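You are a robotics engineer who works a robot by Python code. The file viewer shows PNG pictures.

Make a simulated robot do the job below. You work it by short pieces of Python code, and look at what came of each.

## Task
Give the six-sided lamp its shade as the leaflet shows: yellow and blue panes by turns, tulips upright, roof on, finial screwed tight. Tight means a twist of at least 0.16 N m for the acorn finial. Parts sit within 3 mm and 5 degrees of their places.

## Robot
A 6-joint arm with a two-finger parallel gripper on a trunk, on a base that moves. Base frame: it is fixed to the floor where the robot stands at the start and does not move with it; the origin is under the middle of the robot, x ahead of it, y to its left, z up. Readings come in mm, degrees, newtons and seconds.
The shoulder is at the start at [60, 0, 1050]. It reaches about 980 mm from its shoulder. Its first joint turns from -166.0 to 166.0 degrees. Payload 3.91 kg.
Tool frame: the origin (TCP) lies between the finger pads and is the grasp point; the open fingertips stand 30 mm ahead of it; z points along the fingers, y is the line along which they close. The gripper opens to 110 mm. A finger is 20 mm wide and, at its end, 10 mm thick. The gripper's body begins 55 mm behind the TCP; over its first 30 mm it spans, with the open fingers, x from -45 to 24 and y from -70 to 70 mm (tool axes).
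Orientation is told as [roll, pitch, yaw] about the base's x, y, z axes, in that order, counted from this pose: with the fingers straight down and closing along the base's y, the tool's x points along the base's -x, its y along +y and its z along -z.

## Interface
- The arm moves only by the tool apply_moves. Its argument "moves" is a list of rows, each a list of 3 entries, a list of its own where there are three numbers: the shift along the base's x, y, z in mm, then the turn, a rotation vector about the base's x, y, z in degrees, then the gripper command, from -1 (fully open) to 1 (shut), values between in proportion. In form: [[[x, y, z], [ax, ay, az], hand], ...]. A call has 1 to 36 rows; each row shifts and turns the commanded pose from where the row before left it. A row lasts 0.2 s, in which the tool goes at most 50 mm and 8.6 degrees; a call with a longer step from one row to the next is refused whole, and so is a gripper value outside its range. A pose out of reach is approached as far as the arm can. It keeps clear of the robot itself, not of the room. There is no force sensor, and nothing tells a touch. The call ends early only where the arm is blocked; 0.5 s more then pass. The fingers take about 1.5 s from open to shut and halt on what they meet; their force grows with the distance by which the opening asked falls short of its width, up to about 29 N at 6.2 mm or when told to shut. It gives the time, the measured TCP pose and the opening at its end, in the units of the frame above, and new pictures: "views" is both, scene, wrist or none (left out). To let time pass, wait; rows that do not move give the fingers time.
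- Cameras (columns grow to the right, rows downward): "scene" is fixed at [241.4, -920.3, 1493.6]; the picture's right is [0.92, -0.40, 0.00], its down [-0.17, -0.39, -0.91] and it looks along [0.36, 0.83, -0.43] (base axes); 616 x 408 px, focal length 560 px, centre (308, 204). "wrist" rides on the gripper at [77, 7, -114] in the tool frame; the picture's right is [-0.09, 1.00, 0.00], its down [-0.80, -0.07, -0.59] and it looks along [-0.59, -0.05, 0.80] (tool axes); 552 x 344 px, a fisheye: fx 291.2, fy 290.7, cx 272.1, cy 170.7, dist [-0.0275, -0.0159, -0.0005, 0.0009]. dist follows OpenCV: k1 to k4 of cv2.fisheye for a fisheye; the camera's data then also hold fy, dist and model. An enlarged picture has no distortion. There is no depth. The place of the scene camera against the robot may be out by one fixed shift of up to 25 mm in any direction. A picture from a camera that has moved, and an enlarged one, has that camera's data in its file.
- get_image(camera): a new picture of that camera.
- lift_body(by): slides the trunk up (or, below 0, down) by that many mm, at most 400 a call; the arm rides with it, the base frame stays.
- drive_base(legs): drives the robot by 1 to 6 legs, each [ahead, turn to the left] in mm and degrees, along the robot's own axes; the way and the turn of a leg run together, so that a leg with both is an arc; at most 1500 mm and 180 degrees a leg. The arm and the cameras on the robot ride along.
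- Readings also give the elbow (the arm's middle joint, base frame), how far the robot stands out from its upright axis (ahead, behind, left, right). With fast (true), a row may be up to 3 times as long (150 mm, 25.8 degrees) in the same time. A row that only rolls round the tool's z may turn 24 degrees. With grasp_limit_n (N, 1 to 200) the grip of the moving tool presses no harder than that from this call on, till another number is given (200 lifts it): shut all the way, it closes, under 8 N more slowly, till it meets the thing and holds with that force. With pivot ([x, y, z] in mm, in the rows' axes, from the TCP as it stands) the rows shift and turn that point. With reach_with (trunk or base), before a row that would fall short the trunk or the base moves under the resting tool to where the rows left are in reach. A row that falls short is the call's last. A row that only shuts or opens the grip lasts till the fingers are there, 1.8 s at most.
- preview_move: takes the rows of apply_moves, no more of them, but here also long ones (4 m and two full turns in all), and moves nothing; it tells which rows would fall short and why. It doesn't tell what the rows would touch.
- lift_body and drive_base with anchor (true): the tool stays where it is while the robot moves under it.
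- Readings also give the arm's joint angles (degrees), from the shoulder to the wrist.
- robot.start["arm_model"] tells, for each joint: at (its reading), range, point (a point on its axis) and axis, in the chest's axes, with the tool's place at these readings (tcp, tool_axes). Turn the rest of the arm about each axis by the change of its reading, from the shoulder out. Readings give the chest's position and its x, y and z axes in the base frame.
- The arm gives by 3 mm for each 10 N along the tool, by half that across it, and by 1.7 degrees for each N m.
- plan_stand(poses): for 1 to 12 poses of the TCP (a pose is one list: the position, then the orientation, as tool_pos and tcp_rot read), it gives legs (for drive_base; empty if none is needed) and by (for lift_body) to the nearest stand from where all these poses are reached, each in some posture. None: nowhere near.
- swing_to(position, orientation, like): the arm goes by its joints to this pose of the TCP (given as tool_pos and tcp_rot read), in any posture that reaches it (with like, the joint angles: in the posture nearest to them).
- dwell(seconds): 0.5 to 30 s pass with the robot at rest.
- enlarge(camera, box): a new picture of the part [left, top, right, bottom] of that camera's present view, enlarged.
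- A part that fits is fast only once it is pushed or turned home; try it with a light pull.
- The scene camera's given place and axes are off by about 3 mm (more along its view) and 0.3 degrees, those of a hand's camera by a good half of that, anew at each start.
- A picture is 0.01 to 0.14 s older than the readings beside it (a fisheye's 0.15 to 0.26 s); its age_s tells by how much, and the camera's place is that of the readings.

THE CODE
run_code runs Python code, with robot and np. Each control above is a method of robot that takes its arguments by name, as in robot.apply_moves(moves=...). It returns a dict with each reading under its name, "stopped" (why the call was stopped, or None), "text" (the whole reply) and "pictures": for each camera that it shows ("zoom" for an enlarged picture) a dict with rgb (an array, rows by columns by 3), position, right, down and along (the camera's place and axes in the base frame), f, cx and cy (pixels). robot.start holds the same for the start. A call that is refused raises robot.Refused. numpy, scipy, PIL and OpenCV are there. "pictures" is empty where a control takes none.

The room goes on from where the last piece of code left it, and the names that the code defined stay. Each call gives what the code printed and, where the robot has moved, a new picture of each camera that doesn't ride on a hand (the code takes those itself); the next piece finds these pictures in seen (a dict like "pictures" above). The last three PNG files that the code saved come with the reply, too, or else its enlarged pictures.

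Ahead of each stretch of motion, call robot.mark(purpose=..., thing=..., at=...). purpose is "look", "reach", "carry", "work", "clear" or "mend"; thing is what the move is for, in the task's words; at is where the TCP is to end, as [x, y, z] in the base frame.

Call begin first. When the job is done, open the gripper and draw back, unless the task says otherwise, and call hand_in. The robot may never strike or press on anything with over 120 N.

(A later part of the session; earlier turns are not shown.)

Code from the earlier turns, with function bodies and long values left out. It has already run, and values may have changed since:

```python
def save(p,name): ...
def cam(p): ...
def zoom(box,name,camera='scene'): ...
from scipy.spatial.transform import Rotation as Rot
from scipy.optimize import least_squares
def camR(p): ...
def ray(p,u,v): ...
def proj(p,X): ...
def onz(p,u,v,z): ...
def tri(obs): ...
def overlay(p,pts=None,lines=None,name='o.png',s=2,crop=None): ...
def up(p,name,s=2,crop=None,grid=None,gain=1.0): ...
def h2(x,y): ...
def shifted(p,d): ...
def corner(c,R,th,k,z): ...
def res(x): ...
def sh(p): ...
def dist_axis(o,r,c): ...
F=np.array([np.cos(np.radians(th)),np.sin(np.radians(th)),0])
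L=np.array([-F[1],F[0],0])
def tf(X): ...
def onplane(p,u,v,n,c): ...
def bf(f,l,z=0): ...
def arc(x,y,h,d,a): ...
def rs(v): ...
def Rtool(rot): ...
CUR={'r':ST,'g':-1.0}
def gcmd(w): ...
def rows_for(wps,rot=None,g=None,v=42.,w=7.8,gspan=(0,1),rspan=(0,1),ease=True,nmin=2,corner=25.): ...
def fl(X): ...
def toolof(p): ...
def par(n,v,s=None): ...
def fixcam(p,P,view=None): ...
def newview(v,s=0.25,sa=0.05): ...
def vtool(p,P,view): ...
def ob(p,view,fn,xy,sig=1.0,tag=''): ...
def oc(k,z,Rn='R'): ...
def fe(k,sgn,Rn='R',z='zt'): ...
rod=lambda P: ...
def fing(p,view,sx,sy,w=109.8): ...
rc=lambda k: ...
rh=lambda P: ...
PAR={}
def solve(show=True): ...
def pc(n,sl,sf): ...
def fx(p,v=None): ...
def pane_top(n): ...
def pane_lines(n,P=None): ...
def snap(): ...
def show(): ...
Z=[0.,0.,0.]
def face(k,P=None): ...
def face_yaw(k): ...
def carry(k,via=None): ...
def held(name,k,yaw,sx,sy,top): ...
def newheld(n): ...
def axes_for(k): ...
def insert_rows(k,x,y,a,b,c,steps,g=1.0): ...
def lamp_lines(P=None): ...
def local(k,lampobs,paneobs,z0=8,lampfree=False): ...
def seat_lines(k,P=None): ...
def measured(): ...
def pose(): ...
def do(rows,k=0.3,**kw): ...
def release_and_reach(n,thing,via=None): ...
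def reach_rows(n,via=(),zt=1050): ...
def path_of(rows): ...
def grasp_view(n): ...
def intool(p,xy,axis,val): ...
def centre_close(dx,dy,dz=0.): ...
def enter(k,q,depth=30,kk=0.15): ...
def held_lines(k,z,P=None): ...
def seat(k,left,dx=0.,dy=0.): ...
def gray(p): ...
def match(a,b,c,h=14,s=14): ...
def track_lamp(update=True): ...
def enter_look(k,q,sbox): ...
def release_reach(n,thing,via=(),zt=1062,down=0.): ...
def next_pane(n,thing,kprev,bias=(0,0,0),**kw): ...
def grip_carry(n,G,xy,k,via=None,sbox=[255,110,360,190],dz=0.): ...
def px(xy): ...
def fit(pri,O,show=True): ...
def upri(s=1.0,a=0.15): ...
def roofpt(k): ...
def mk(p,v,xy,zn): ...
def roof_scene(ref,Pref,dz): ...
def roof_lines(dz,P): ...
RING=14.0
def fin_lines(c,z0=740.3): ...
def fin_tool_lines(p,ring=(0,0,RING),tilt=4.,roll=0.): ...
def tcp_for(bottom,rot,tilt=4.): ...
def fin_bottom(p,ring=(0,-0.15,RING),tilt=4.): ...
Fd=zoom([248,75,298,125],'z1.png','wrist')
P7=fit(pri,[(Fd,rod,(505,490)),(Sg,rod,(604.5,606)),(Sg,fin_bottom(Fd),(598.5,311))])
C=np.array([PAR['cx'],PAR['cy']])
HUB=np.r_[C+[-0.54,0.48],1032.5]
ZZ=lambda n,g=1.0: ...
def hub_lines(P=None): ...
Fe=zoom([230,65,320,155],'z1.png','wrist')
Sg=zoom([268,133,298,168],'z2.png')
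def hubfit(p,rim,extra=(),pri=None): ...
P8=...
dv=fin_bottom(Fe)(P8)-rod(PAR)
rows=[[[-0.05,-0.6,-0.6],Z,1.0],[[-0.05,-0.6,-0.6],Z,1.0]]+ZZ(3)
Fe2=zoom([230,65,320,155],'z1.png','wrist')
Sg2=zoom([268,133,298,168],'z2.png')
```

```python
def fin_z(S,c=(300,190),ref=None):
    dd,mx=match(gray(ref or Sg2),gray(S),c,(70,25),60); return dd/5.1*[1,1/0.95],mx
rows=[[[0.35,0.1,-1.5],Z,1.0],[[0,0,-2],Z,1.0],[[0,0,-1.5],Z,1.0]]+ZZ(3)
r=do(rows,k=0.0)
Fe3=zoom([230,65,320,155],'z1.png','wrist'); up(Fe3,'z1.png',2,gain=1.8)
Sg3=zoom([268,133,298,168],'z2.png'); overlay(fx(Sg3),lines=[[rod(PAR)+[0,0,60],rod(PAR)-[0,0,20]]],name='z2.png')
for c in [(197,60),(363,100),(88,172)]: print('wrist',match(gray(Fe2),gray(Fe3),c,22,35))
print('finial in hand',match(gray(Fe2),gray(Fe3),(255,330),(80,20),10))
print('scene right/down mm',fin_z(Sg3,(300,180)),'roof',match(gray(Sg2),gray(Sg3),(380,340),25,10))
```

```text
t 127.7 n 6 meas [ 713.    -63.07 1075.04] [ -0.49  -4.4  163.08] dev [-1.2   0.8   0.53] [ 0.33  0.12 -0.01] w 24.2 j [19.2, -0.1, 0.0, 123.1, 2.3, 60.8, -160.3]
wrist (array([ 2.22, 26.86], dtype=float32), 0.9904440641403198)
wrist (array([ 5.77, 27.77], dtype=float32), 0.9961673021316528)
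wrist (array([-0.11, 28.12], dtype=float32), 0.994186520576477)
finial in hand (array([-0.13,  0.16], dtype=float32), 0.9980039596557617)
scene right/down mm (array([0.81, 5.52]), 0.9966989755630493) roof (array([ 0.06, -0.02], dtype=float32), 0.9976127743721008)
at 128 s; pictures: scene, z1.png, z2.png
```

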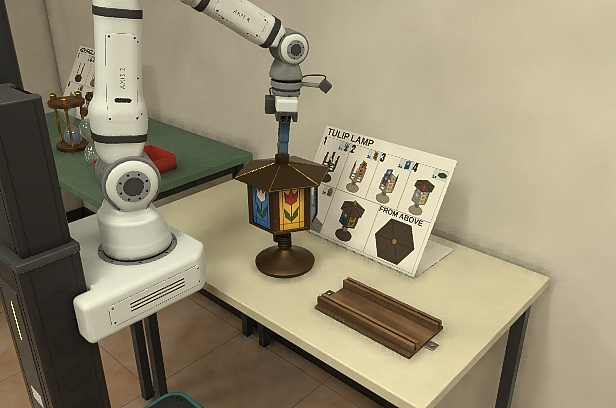

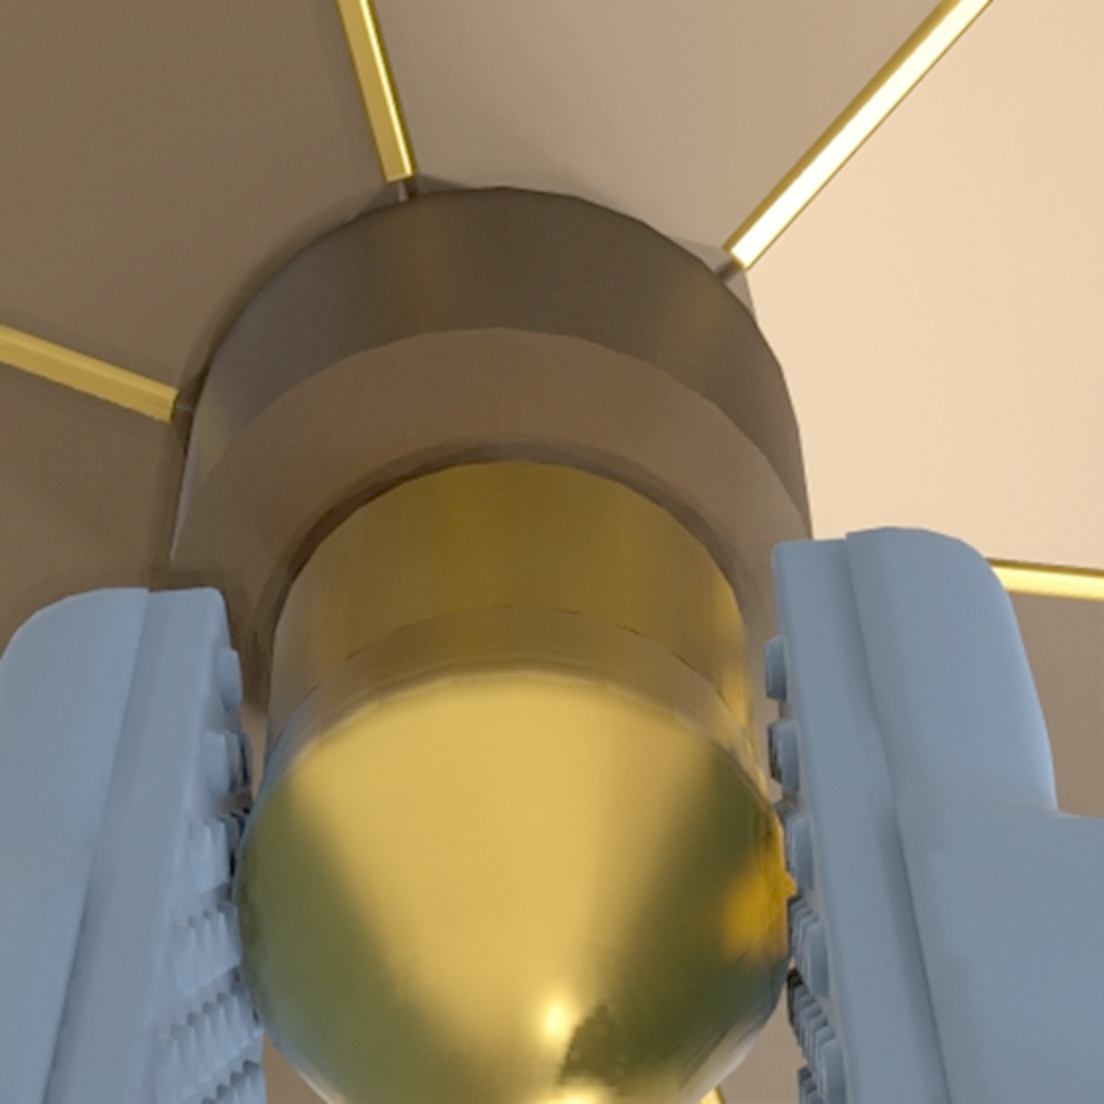

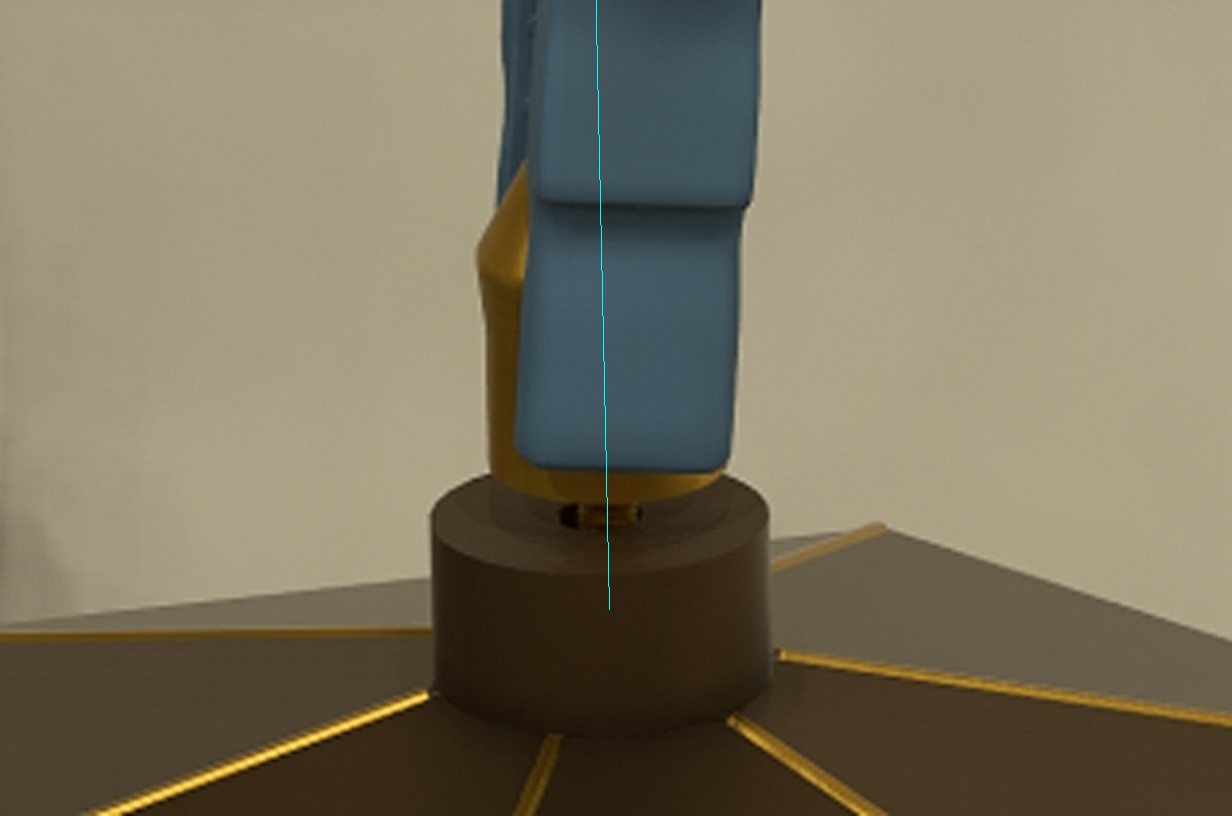

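```python
robot.mark(purpose='work',thing='acorn finial',at=fl(pose()[0]-[0,0,5.5]))
r=do([[[0,0,-1.3],Z,1.0],[[0,0,-1.2],Z,1.0]]+ZZ(3),k=0.0)
Sg4=zoom([268,133,298,168],'z2.png'); overlay(fx(Sg4),lines=[[rod(PAR)+[0,0,60],rod(PAR)-[0,0,20]]],name='z2.png')
print('scene right/down mm',fin_z(Sg4,(300,180)),'roof',match(gray(Sg2),gray(Sg4),(380,340),25,10))
```

```text
t 128.8 n 5 meas [ 715.27  -63.53 1073.4 ] [ -0.47  -4.24 163.11] dev [1.08 0.35 1.38] [ 0.26 -0.03  0.02] w 24.2 j [18.9, 0.1, 0.0, 123.3, 2.1, 60.5, -159.9]
scene right/down mm (array([0.51, 6.3 ]), 0.9857932925224304) roof (array([ 0.2 , -0.24], dtype=float32), 0.991801917552948)
at 129 s; pictures: scene, z2.png
```

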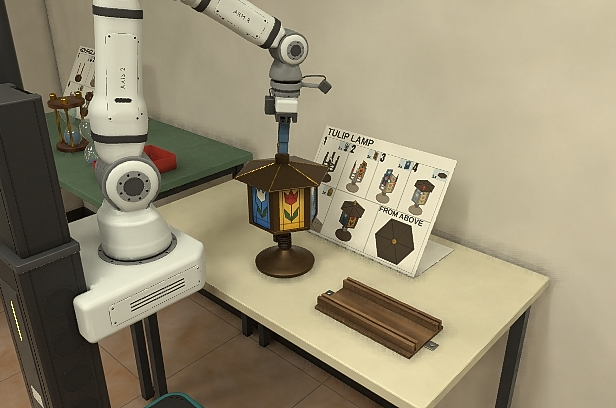

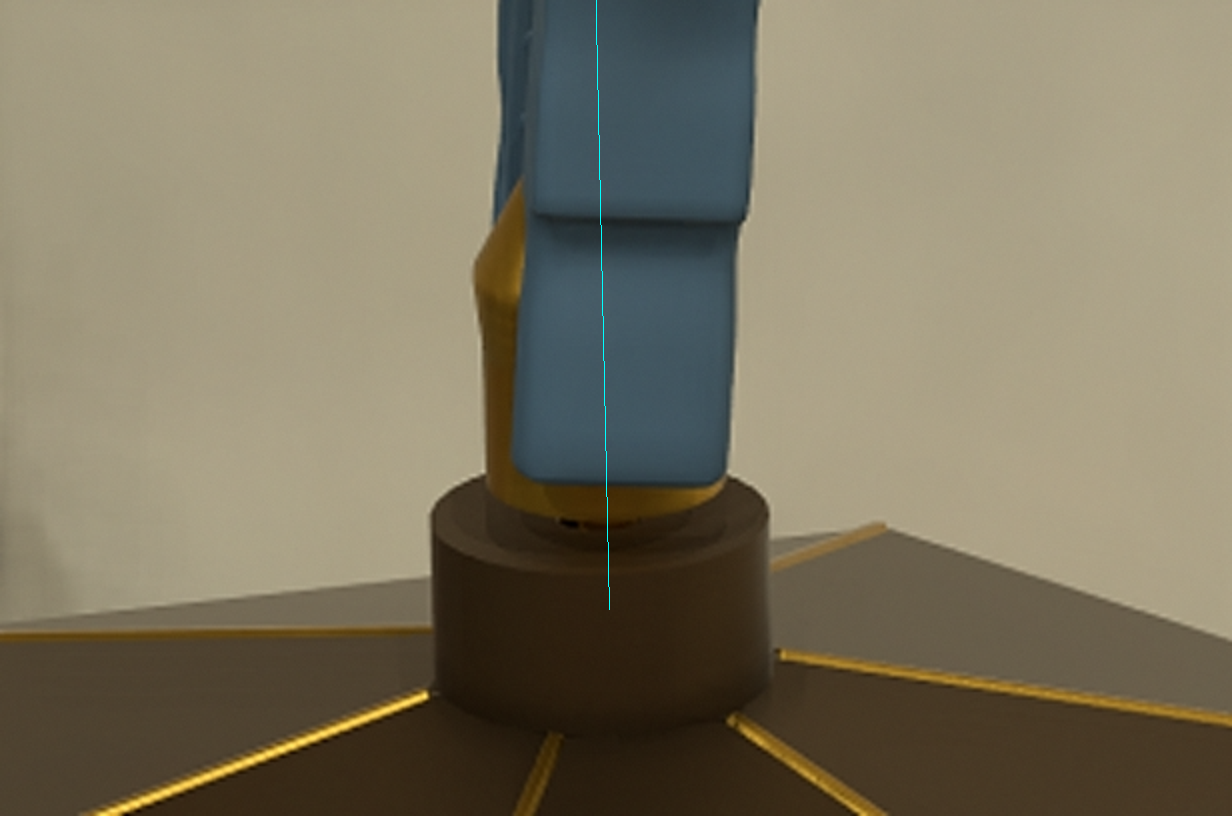

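```python
def ringpos(): T_,e_=pose(); return T_+Rtool(e_)@[0,0,RING]
T0,e0=pose(); ring0=ringpos(); print(e0)
rows=[]; Tp=T0.copy(); Rp=CUR['R']; n=6
yaws=e0[2]-np.cumsum([4,7,8.2,8.2,8.2,8.2])
for i in range(n):
    u=(i+1)/n; e=[e0[0]*(1-u),e0[1]*(1-u),yaws[i]]; Rn=Rot.from_euler('xyz',e,degrees=True)
    Tn=ring0-[0,0,1.2*u]-Rtool(e)@[0,0,RING]
    rows.append([fl(Tn-Tp),fl((Rn*Rp.inv()).as_rotvec(degrees=True)),1.0]); Tp,Rp=Tn,Rn
rows+=[[[0,0,-0.1],[0,0,-a],1.0] for a in (15,20,20,20,20,20,15,6)]+ZZ(3)
SM=[268,133,298,168]
r=do(rows,k=0.0,grasp_limit_n=8); TURN=180
def look_fin(tag=''):
    S=zoom(SM,'z2.png'); overlay(fx(S),lines=[[rod(PAR)+[0,0,60],rod(PAR)-[0,0,20]]],name='z2.png')
    Fw=zoom([230,65,320,155],'z1.png','wrist'); up(Fw,'z1.png',2,gain=1.6)
    Lm=robot.enlarge(camera='scene',box=[240,175,330,235])['pictures']['zoom']
    return S,Fw,Lm
S5,F5,Lm0=look_fin()
print('roof',match(gray(Sg2),gray(S5),(380,365),(25,14),10)); up(Lm0,'z3.png',1)
```

```text
[ -0.21  -4.19 163.07]
t 132.3 n 17 meas [ 713.04  -60.71 1071.74] [ -0.02   0.19 -16.51] dev [-0.42  2.45  1.69] [0.04 0.19 0.22] w 24.6 j [17.7, -1.9, 0.0, 125.5, 0.2, 56.6, 21.8]
roof (array([ 1.09, -0.19], dtype=float32), 0.9869206547737122)
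at 132 s; pictures: scene, z2.png, z1.png, z3.png
```

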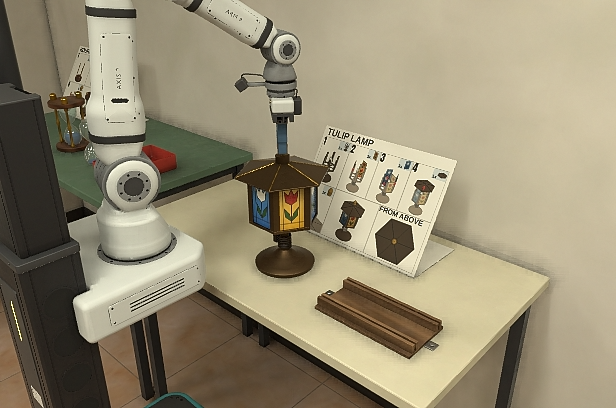

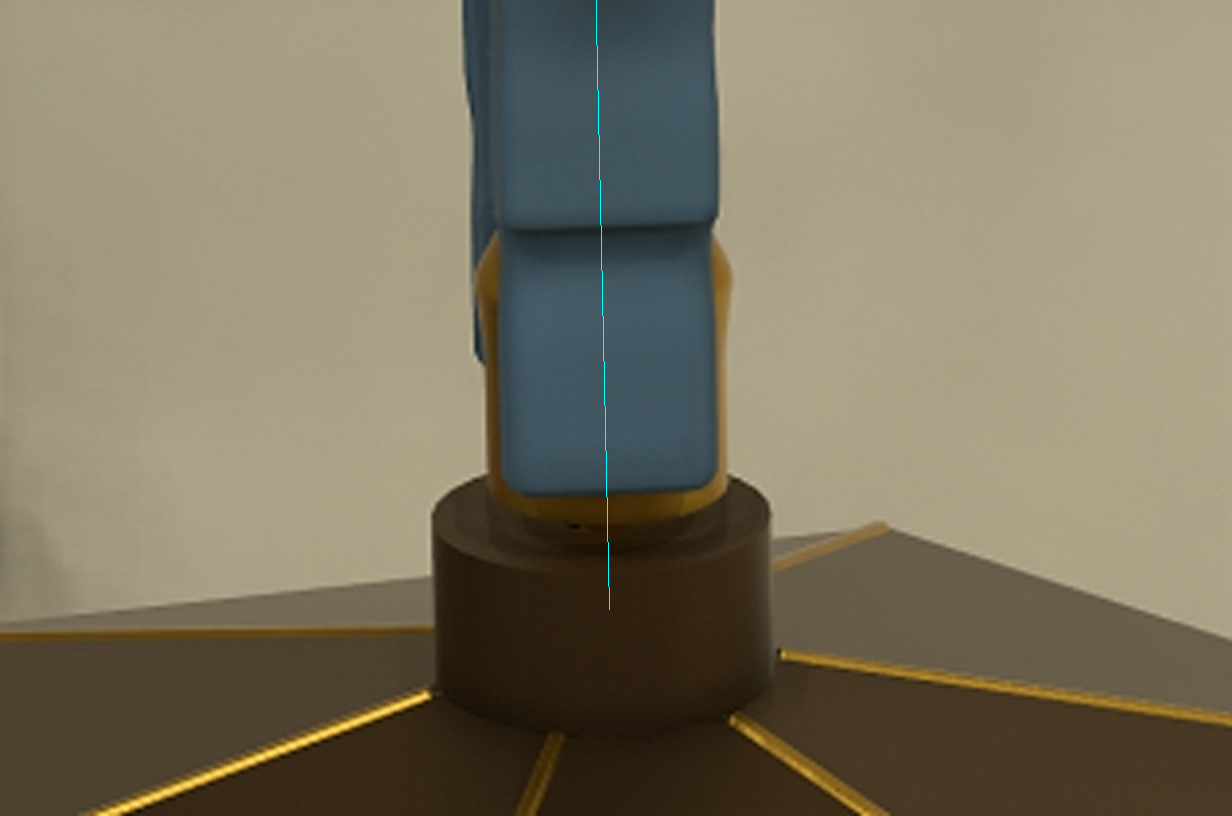

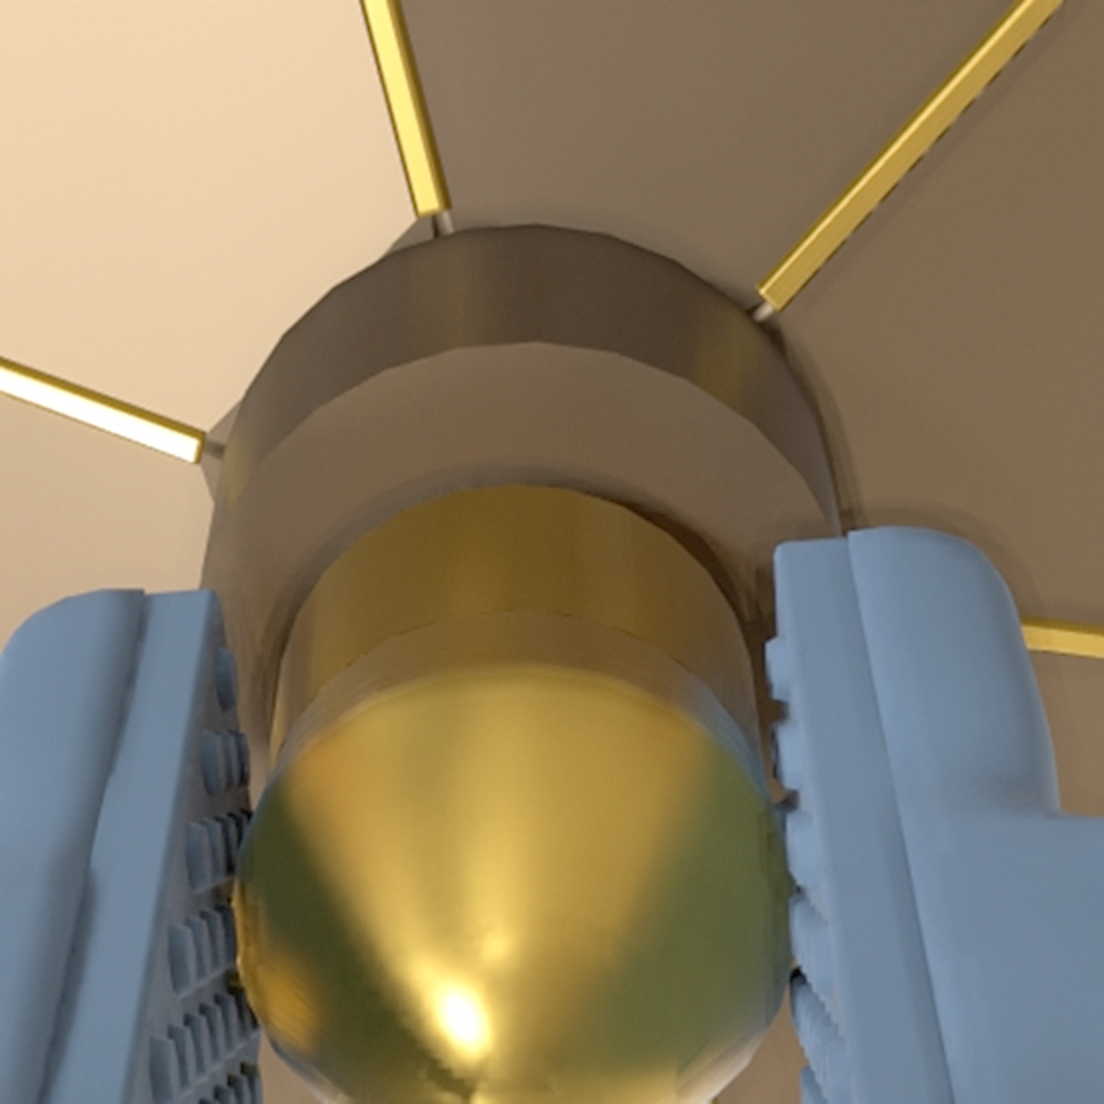

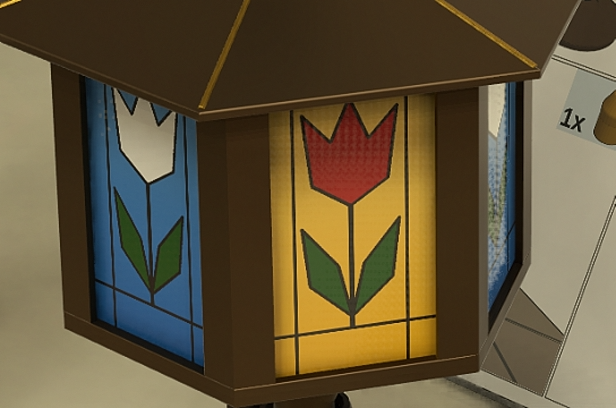

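```python
def edge_y(S):
    a=S['rgb'].astype(float); pr=(a[:,296:308,0]-a[:,296:308,2]).mean(1); g=-np.gradient(pr); lo,hi=255,283
    i=lo+np.argmax(g[lo:hi]); w=np.clip(g[i-2:i+3],0,None); return float((np.arange(i-2,i+3)*w).sum()/w.sum())
def lamp_turn(Lm):
    out=[]
    for c in [(352,290),(150,270),(205,100)]: out.append(match(gray(Lm0),gray(Lm),c,(22,22) if c[1]>200 else (14,10),60)[0])
    out=np.array(out); return np.round(out,1).tolist(),'lamp turn deg ~',round(float(out[0,0]/3.05/(70*0.97)*57.3),1)
def turn_rows(deg,dz,g=1.0,vmax=23.):
    n=int(np.ceil(abs(deg)/vmax))+1; sp=np.ones(n); sp[0]=sp[-1]=0.5
    if n<=2: sp[:]=1
    sp/=sp.sum(); return [[[0,0,float(dz*s)],[0,0,float(deg*s)],g] for s in sp]
print(edge_y(Sg4),edge_y(S5))
r=do(turn_rows(-142,-0.2)+ZZ(2),k=0.0); TURN+=142
S6,F6,Lm=look_fin(); print(TURN,edge_y(S6),lamp_turn(Lm))
```

```text
261.54491017964074 262.0518867924529
t 134.4 n 10 meas [ 713.82  -62.24 1071.48] [  -0.08    0.47 -158.37] dev [0.37 0.92 1.62] [ 0.25 -0.41  0.36] w 24.6 j [17.9, -2.1, 0.0, 125.8, 0.3, 55.9, 163.5]
322 264.1884681583477 ([[-0.20000000298023224, -0.0], [-0.20000000298023224, 0.20000000298023224], [-0.4000000059604645, -0.10000000149011612]], 'lamp turn deg ~', -0.1)
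at 134 s; pictures: scene, z2.png, z1.png
```

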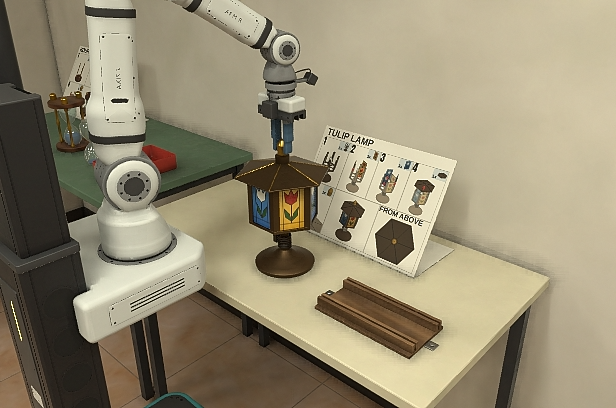

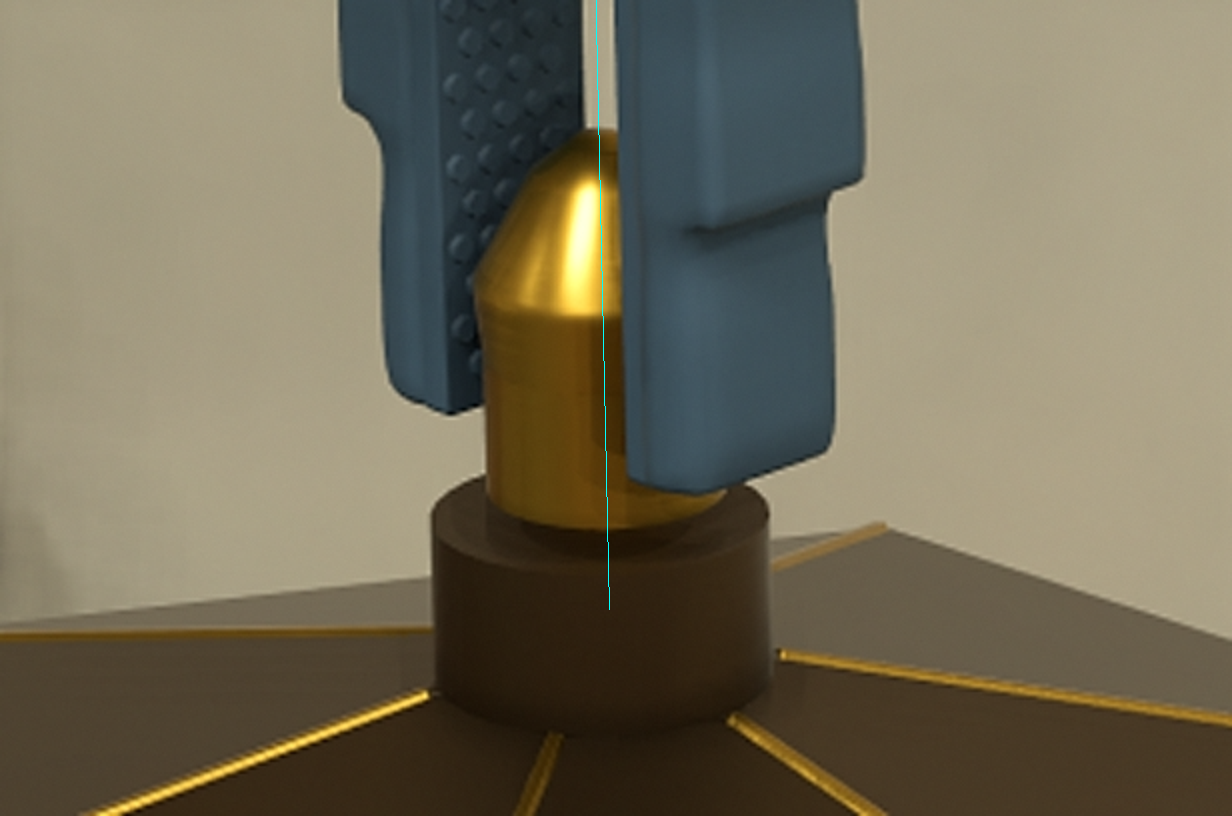

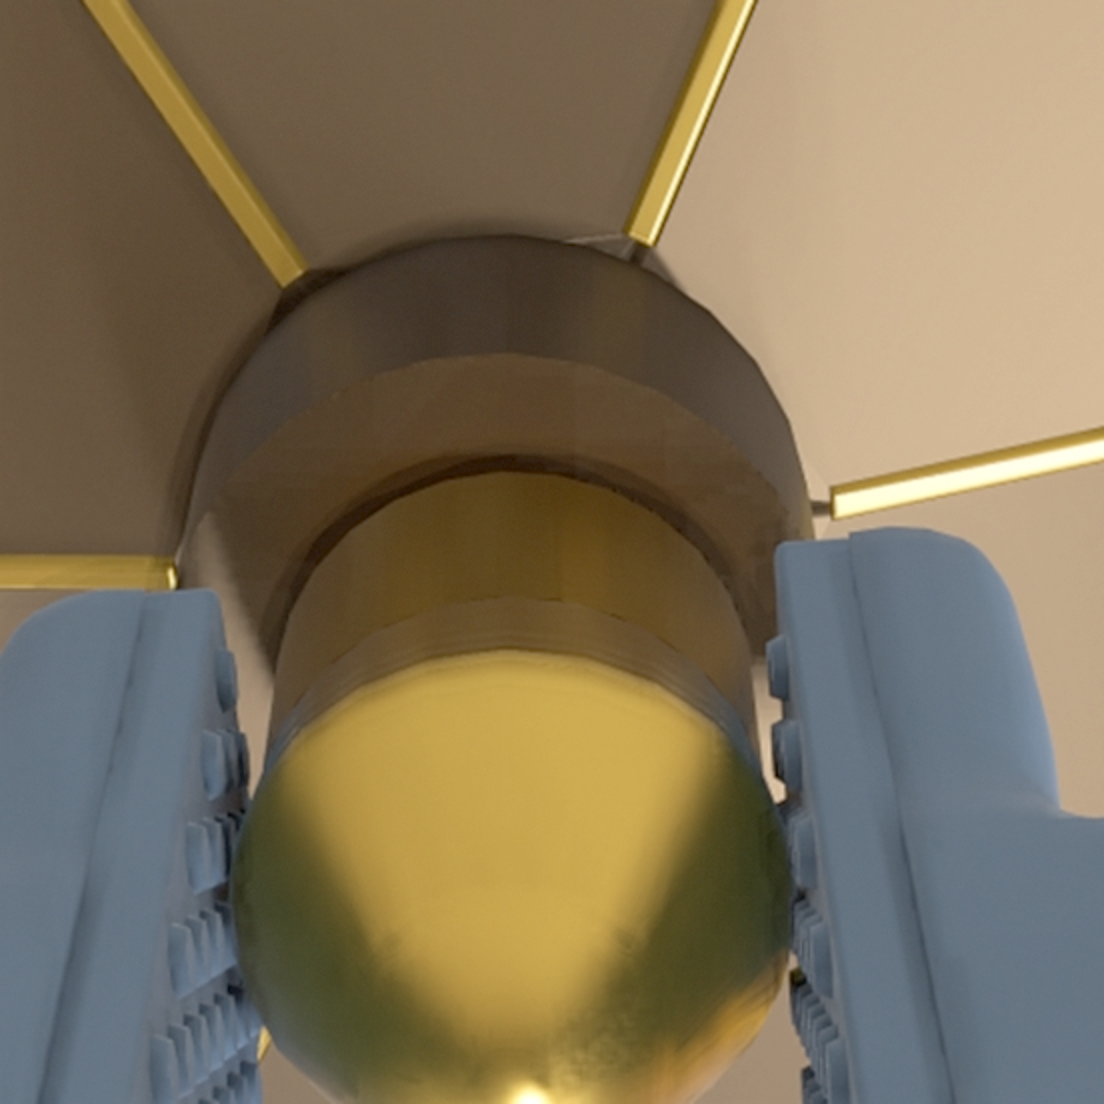

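```python
GO=gcmd(35)
def rewind(deg,dz=0.): return [[Z,Z,GO]]+turn_rows(deg,dz,GO,23.5)+[[Z,Z,GO],[Z,Z,1.0]]
robot.mark(purpose='work',thing='acorn finial',at=fl(pose()[0]-[0,0,0.9]))
r=do(rewind(325,0.8),k=0.0)
S7,F7,Lm=look_fin(); print(TURN,edge_y(S7),lamp_turn(Lm))
if 23<r['gripper_width']<26.5:
    r=do(turn_rows(-325,-0.9,1.0,23.5)+ZZ(2),k=0.0); TURN+=325
    S7,F7,Lm=look_fin(); print(TURN,edge_y(S7),lamp_turn(Lm))
```

```text
t 139.8 n 18 meas [ 713.44  -61.97 1074.02] [ -0.02   0.06 166.29] dev [-0.02  1.19  3.37] [ 0.   -0.06  0.02] w 24.9 j [17.7, -2.0, 0.0, 125.5, -0.1, 56.4, -160.8]
322 265.19197207678883 ([[-0.20000000298023224, -0.0], [-0.10000000149011612, 0.20000000298023224], [-0.30000001192092896, -0.10000000149011612]], 'lamp turn deg ~', -0.1)
t 143.7 n 17 meas [ 714.    -61.58 1071.85] [  -0.1    -0.03 -158.53] dev [0.54 1.58 2.1 ] [0.08 0.07 0.2 ] w 24.9 j [17.7, -2.0, 0.0, 125.6, 0.1, 56.3, 164.0]
647 268.01621073961496 ([[-0.20000000298023224, -0.0], [-0.10000000149011612, 0.20000000298023224], [-0.30000001192092896, -0.10000000149011612]], 'lamp turn deg ~', -0.1)
at 144 s; pictures: scene, z2.png, z1.png
```

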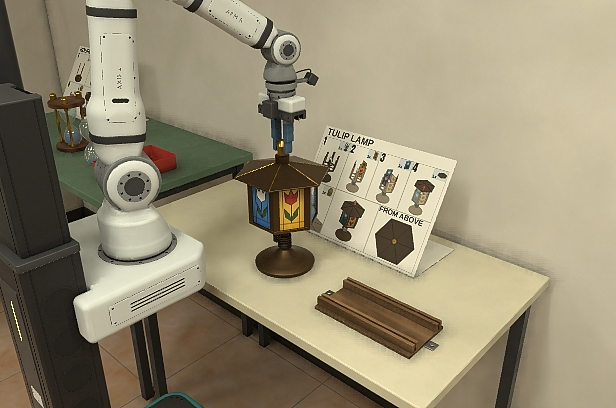

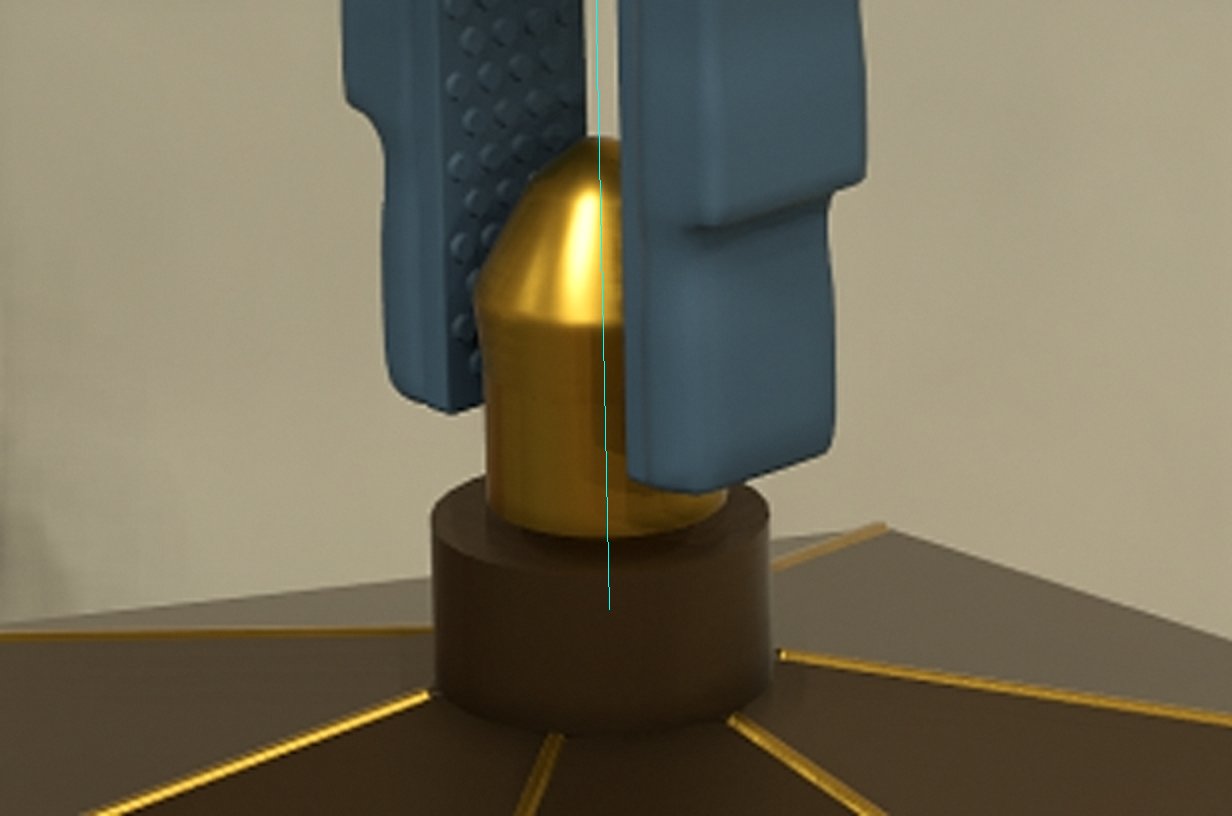

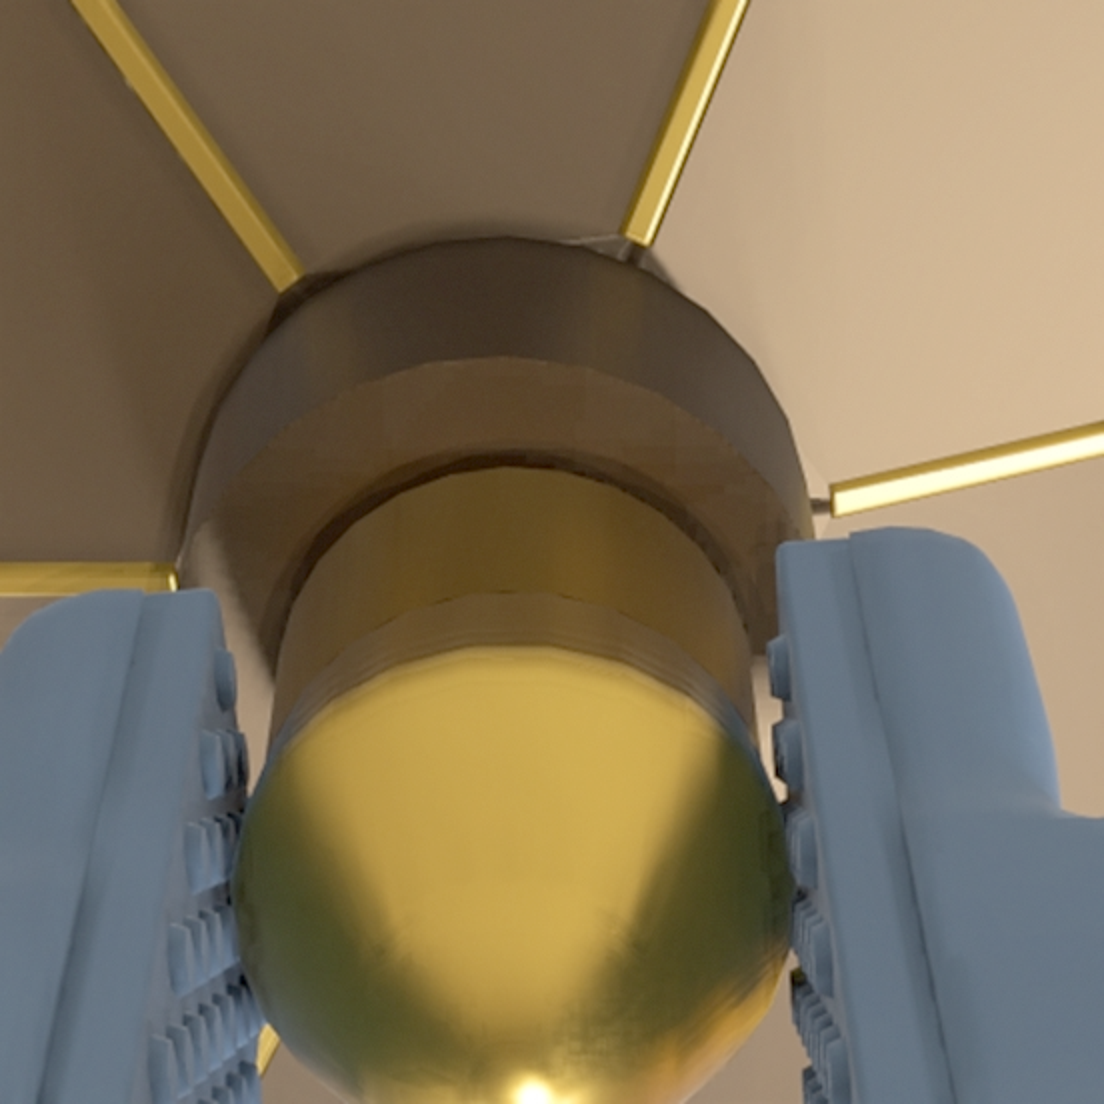

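```python
def top_sink(S): dd,mx=match(gray(S6),gray(S),(290,110),(14,55),25); return round(float(dd[1]/5.1/0.95),2),round(float(mx),3)
print(top_sink(S7))
robot.mark(purpose='work',thing='acorn finial',at=fl(pose()[0]-[0,0,0.9]))
r=do(rewind(325,0.0)+turn_rows(-325,-0.9,1.0,23.5)+ZZ(2),k=0.0); TURN+=325
S8,F8,Lm=look_fin(); print(TURN,edge_y(S8),top_sink(S8),lamp_turn(Lm))
```

```text
(0.84, 0.997)
t 152.2 n 35 meas [ 712.22  -62.7  1071.44] [  -0.35   -0.08 -158.79] dev [-1.24  0.47  2.59] [ 0.29  0.2  -0.06] w 25.0 j [18.0, -2.0, 0.0, 125.8, 0.4, 56.3, 163.8]
972 272.0660024906601 (1.72, 0.971) ([[0.30000001192092896, 0.0], [0.4000000059604645, -0.5], [0.6000000238418579, -0.10000000149011612]], 'lamp turn deg ~', 0.1)
at 152 s; pictures: scene, z2.png, z1.png
```

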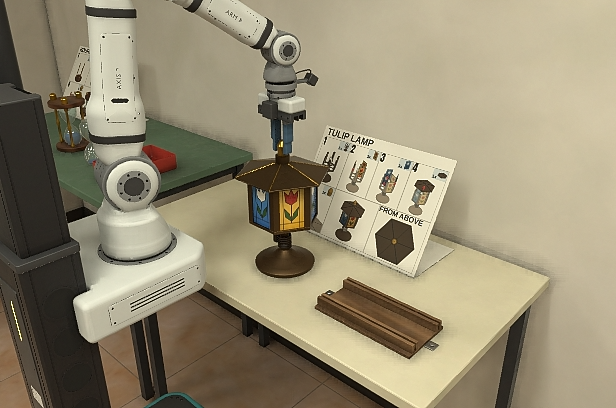

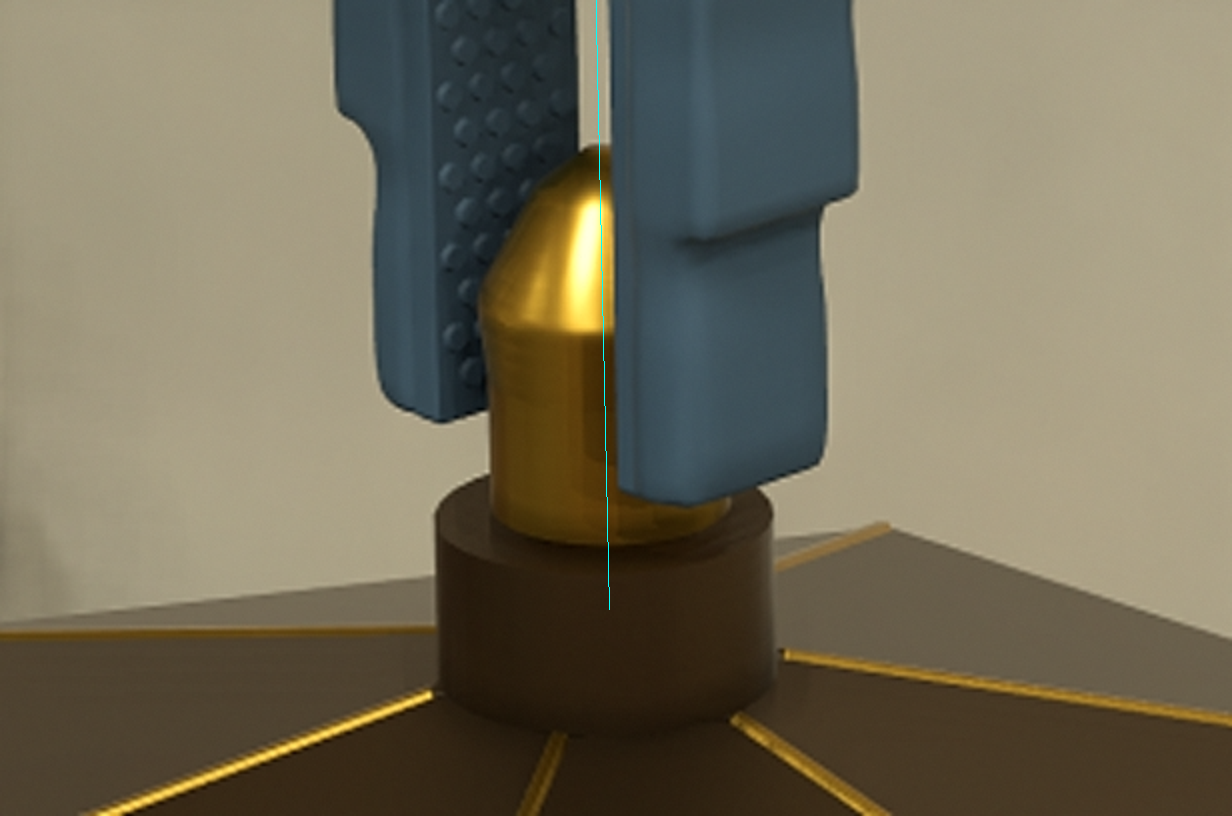

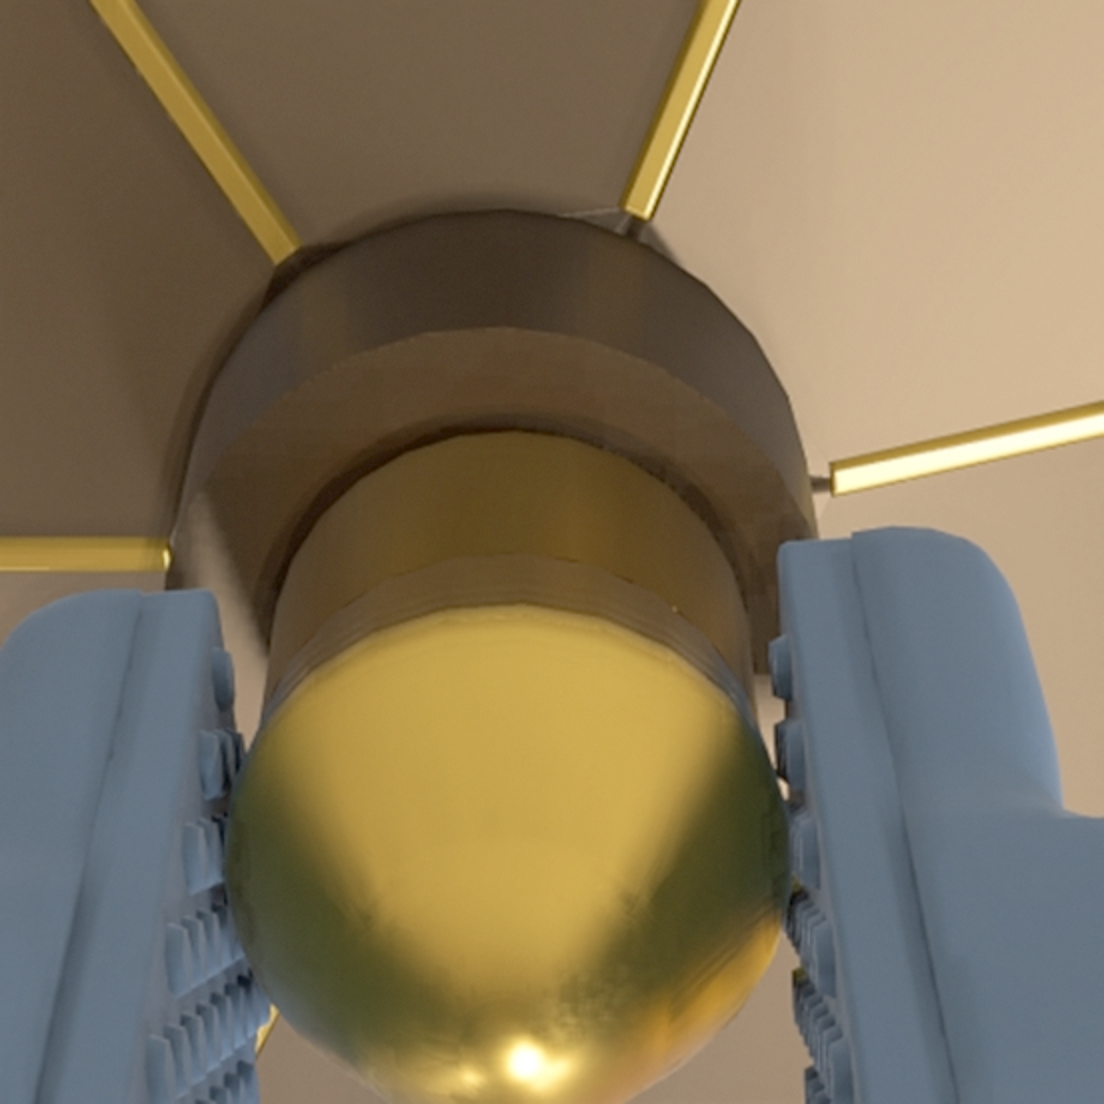

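```python
print(pose(), TURN, C, GO)
out=look_fin()
S,Wz,Lm=out
print(edge_y(S), top_sink(S), lamp_turn(Lm))
```

```text
(array([ 676.24,  236.03, 1068.86]), array([   0.  ,    0.  , -158.73])) 972 [676.04 237.34] 0.36363636363636365
272.08468244084685 (1.72, 0.971) ([[0.30000001192092896, 0.0], [0.30000001192092896, -0.5], [0.6000000238418579, -0.10000000149011612]], 'lamp turn deg ~', 0.1)
at 152 s; pictures: z2.png, z1.png
```

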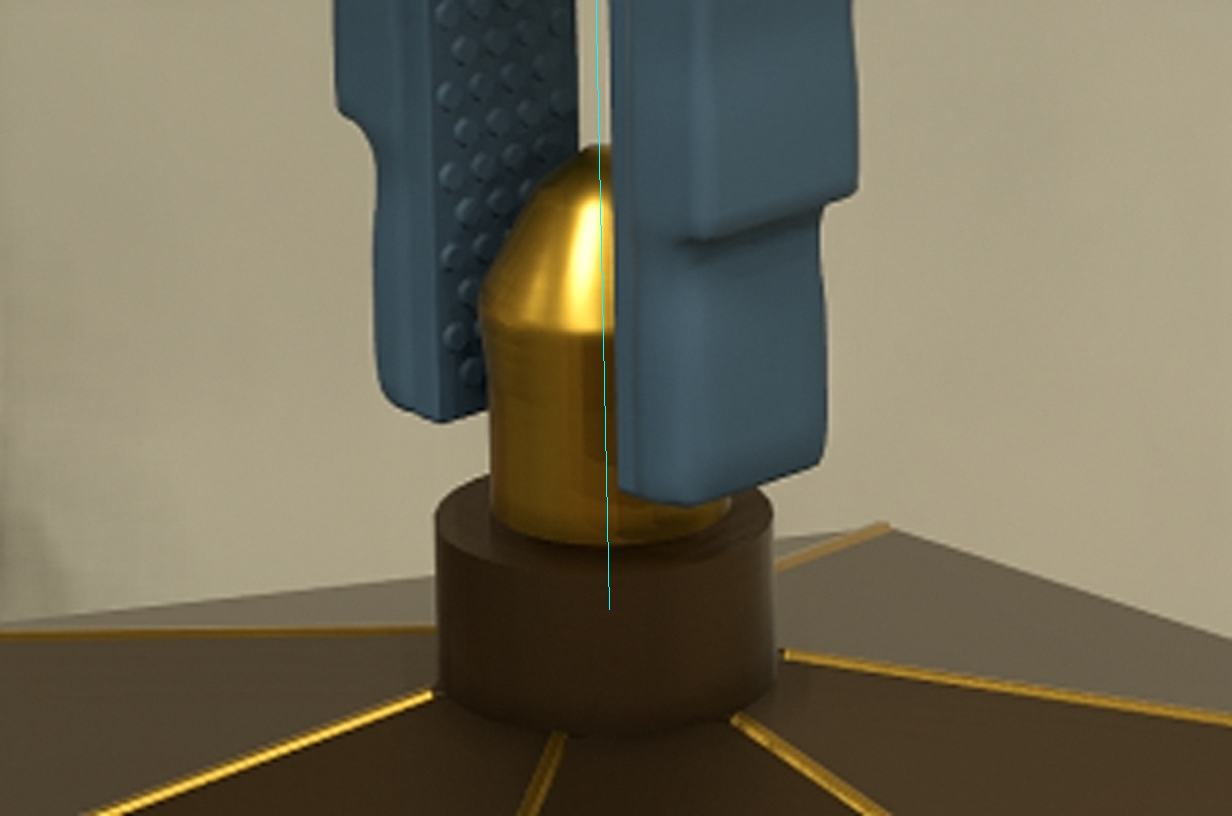

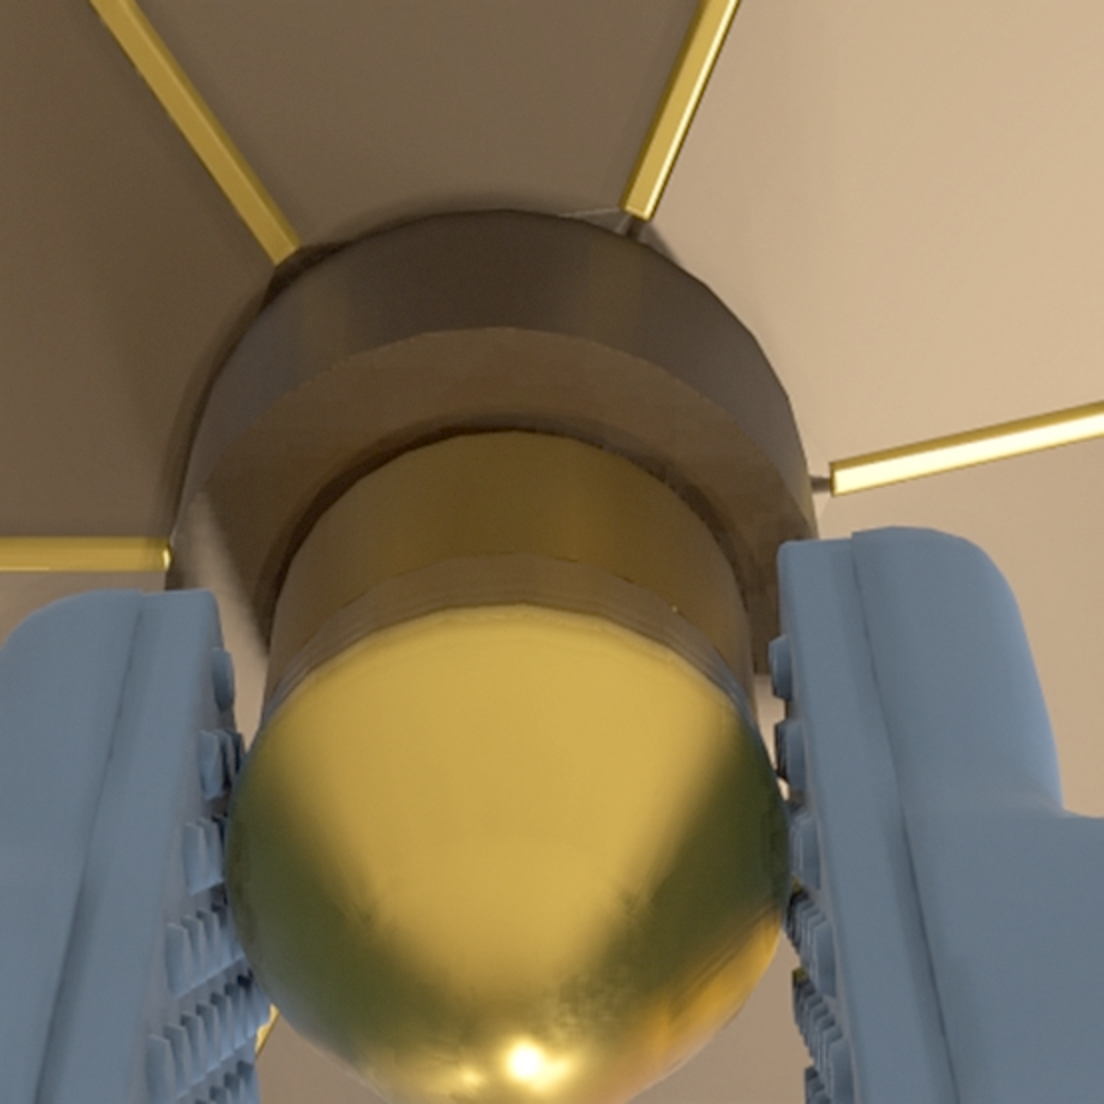

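```python
print(F,L)
robot.mark(purpose='work',thing='acorn finial',at=[676.8,236.6,1068.2])
rw=rewind(325,0.0)
sh=0.8*np.array(F)
n=len(rw)-3
for i in range(1,1+n): rw[i]=[[float(sh[0]/n),float(sh[1]/n),0.0],rw[i][1],rw[i][2]]
r=do(rw+turn_rows(-235,-0.65,1.0,23.5)+ZZ(2),k=0.0); TURN+=235
S,Wz,Lm=look_fin()
print(TURN, edge_y(S), top_sink(S), lamp_turn(Lm))
```

```text
[0.91 0.41 0.  ] [-0.41  0.91  0.  ]
t 160.2 n 31 meas [ 714.54  -61.07 1069.74] [ -0.13   0.13 -68.98] dev [0.28 2.09 1.54] [ 0.07  0.17 -0.25] w 24.9 j [17.8, -1.7, 0.0, 125.7, 0.2, 56.2, 74.3]
1207 275.4111675126903 (2.92, 0.85) ([[-0.10000000149011612, -0.0], [-0.10000000149011612, 0.10000000149011612], [-0.10000000149011612, 0.0]], 'lamp turn deg ~', -0.0)
at 160 s; pictures: scene, z2.png, z1.png
```

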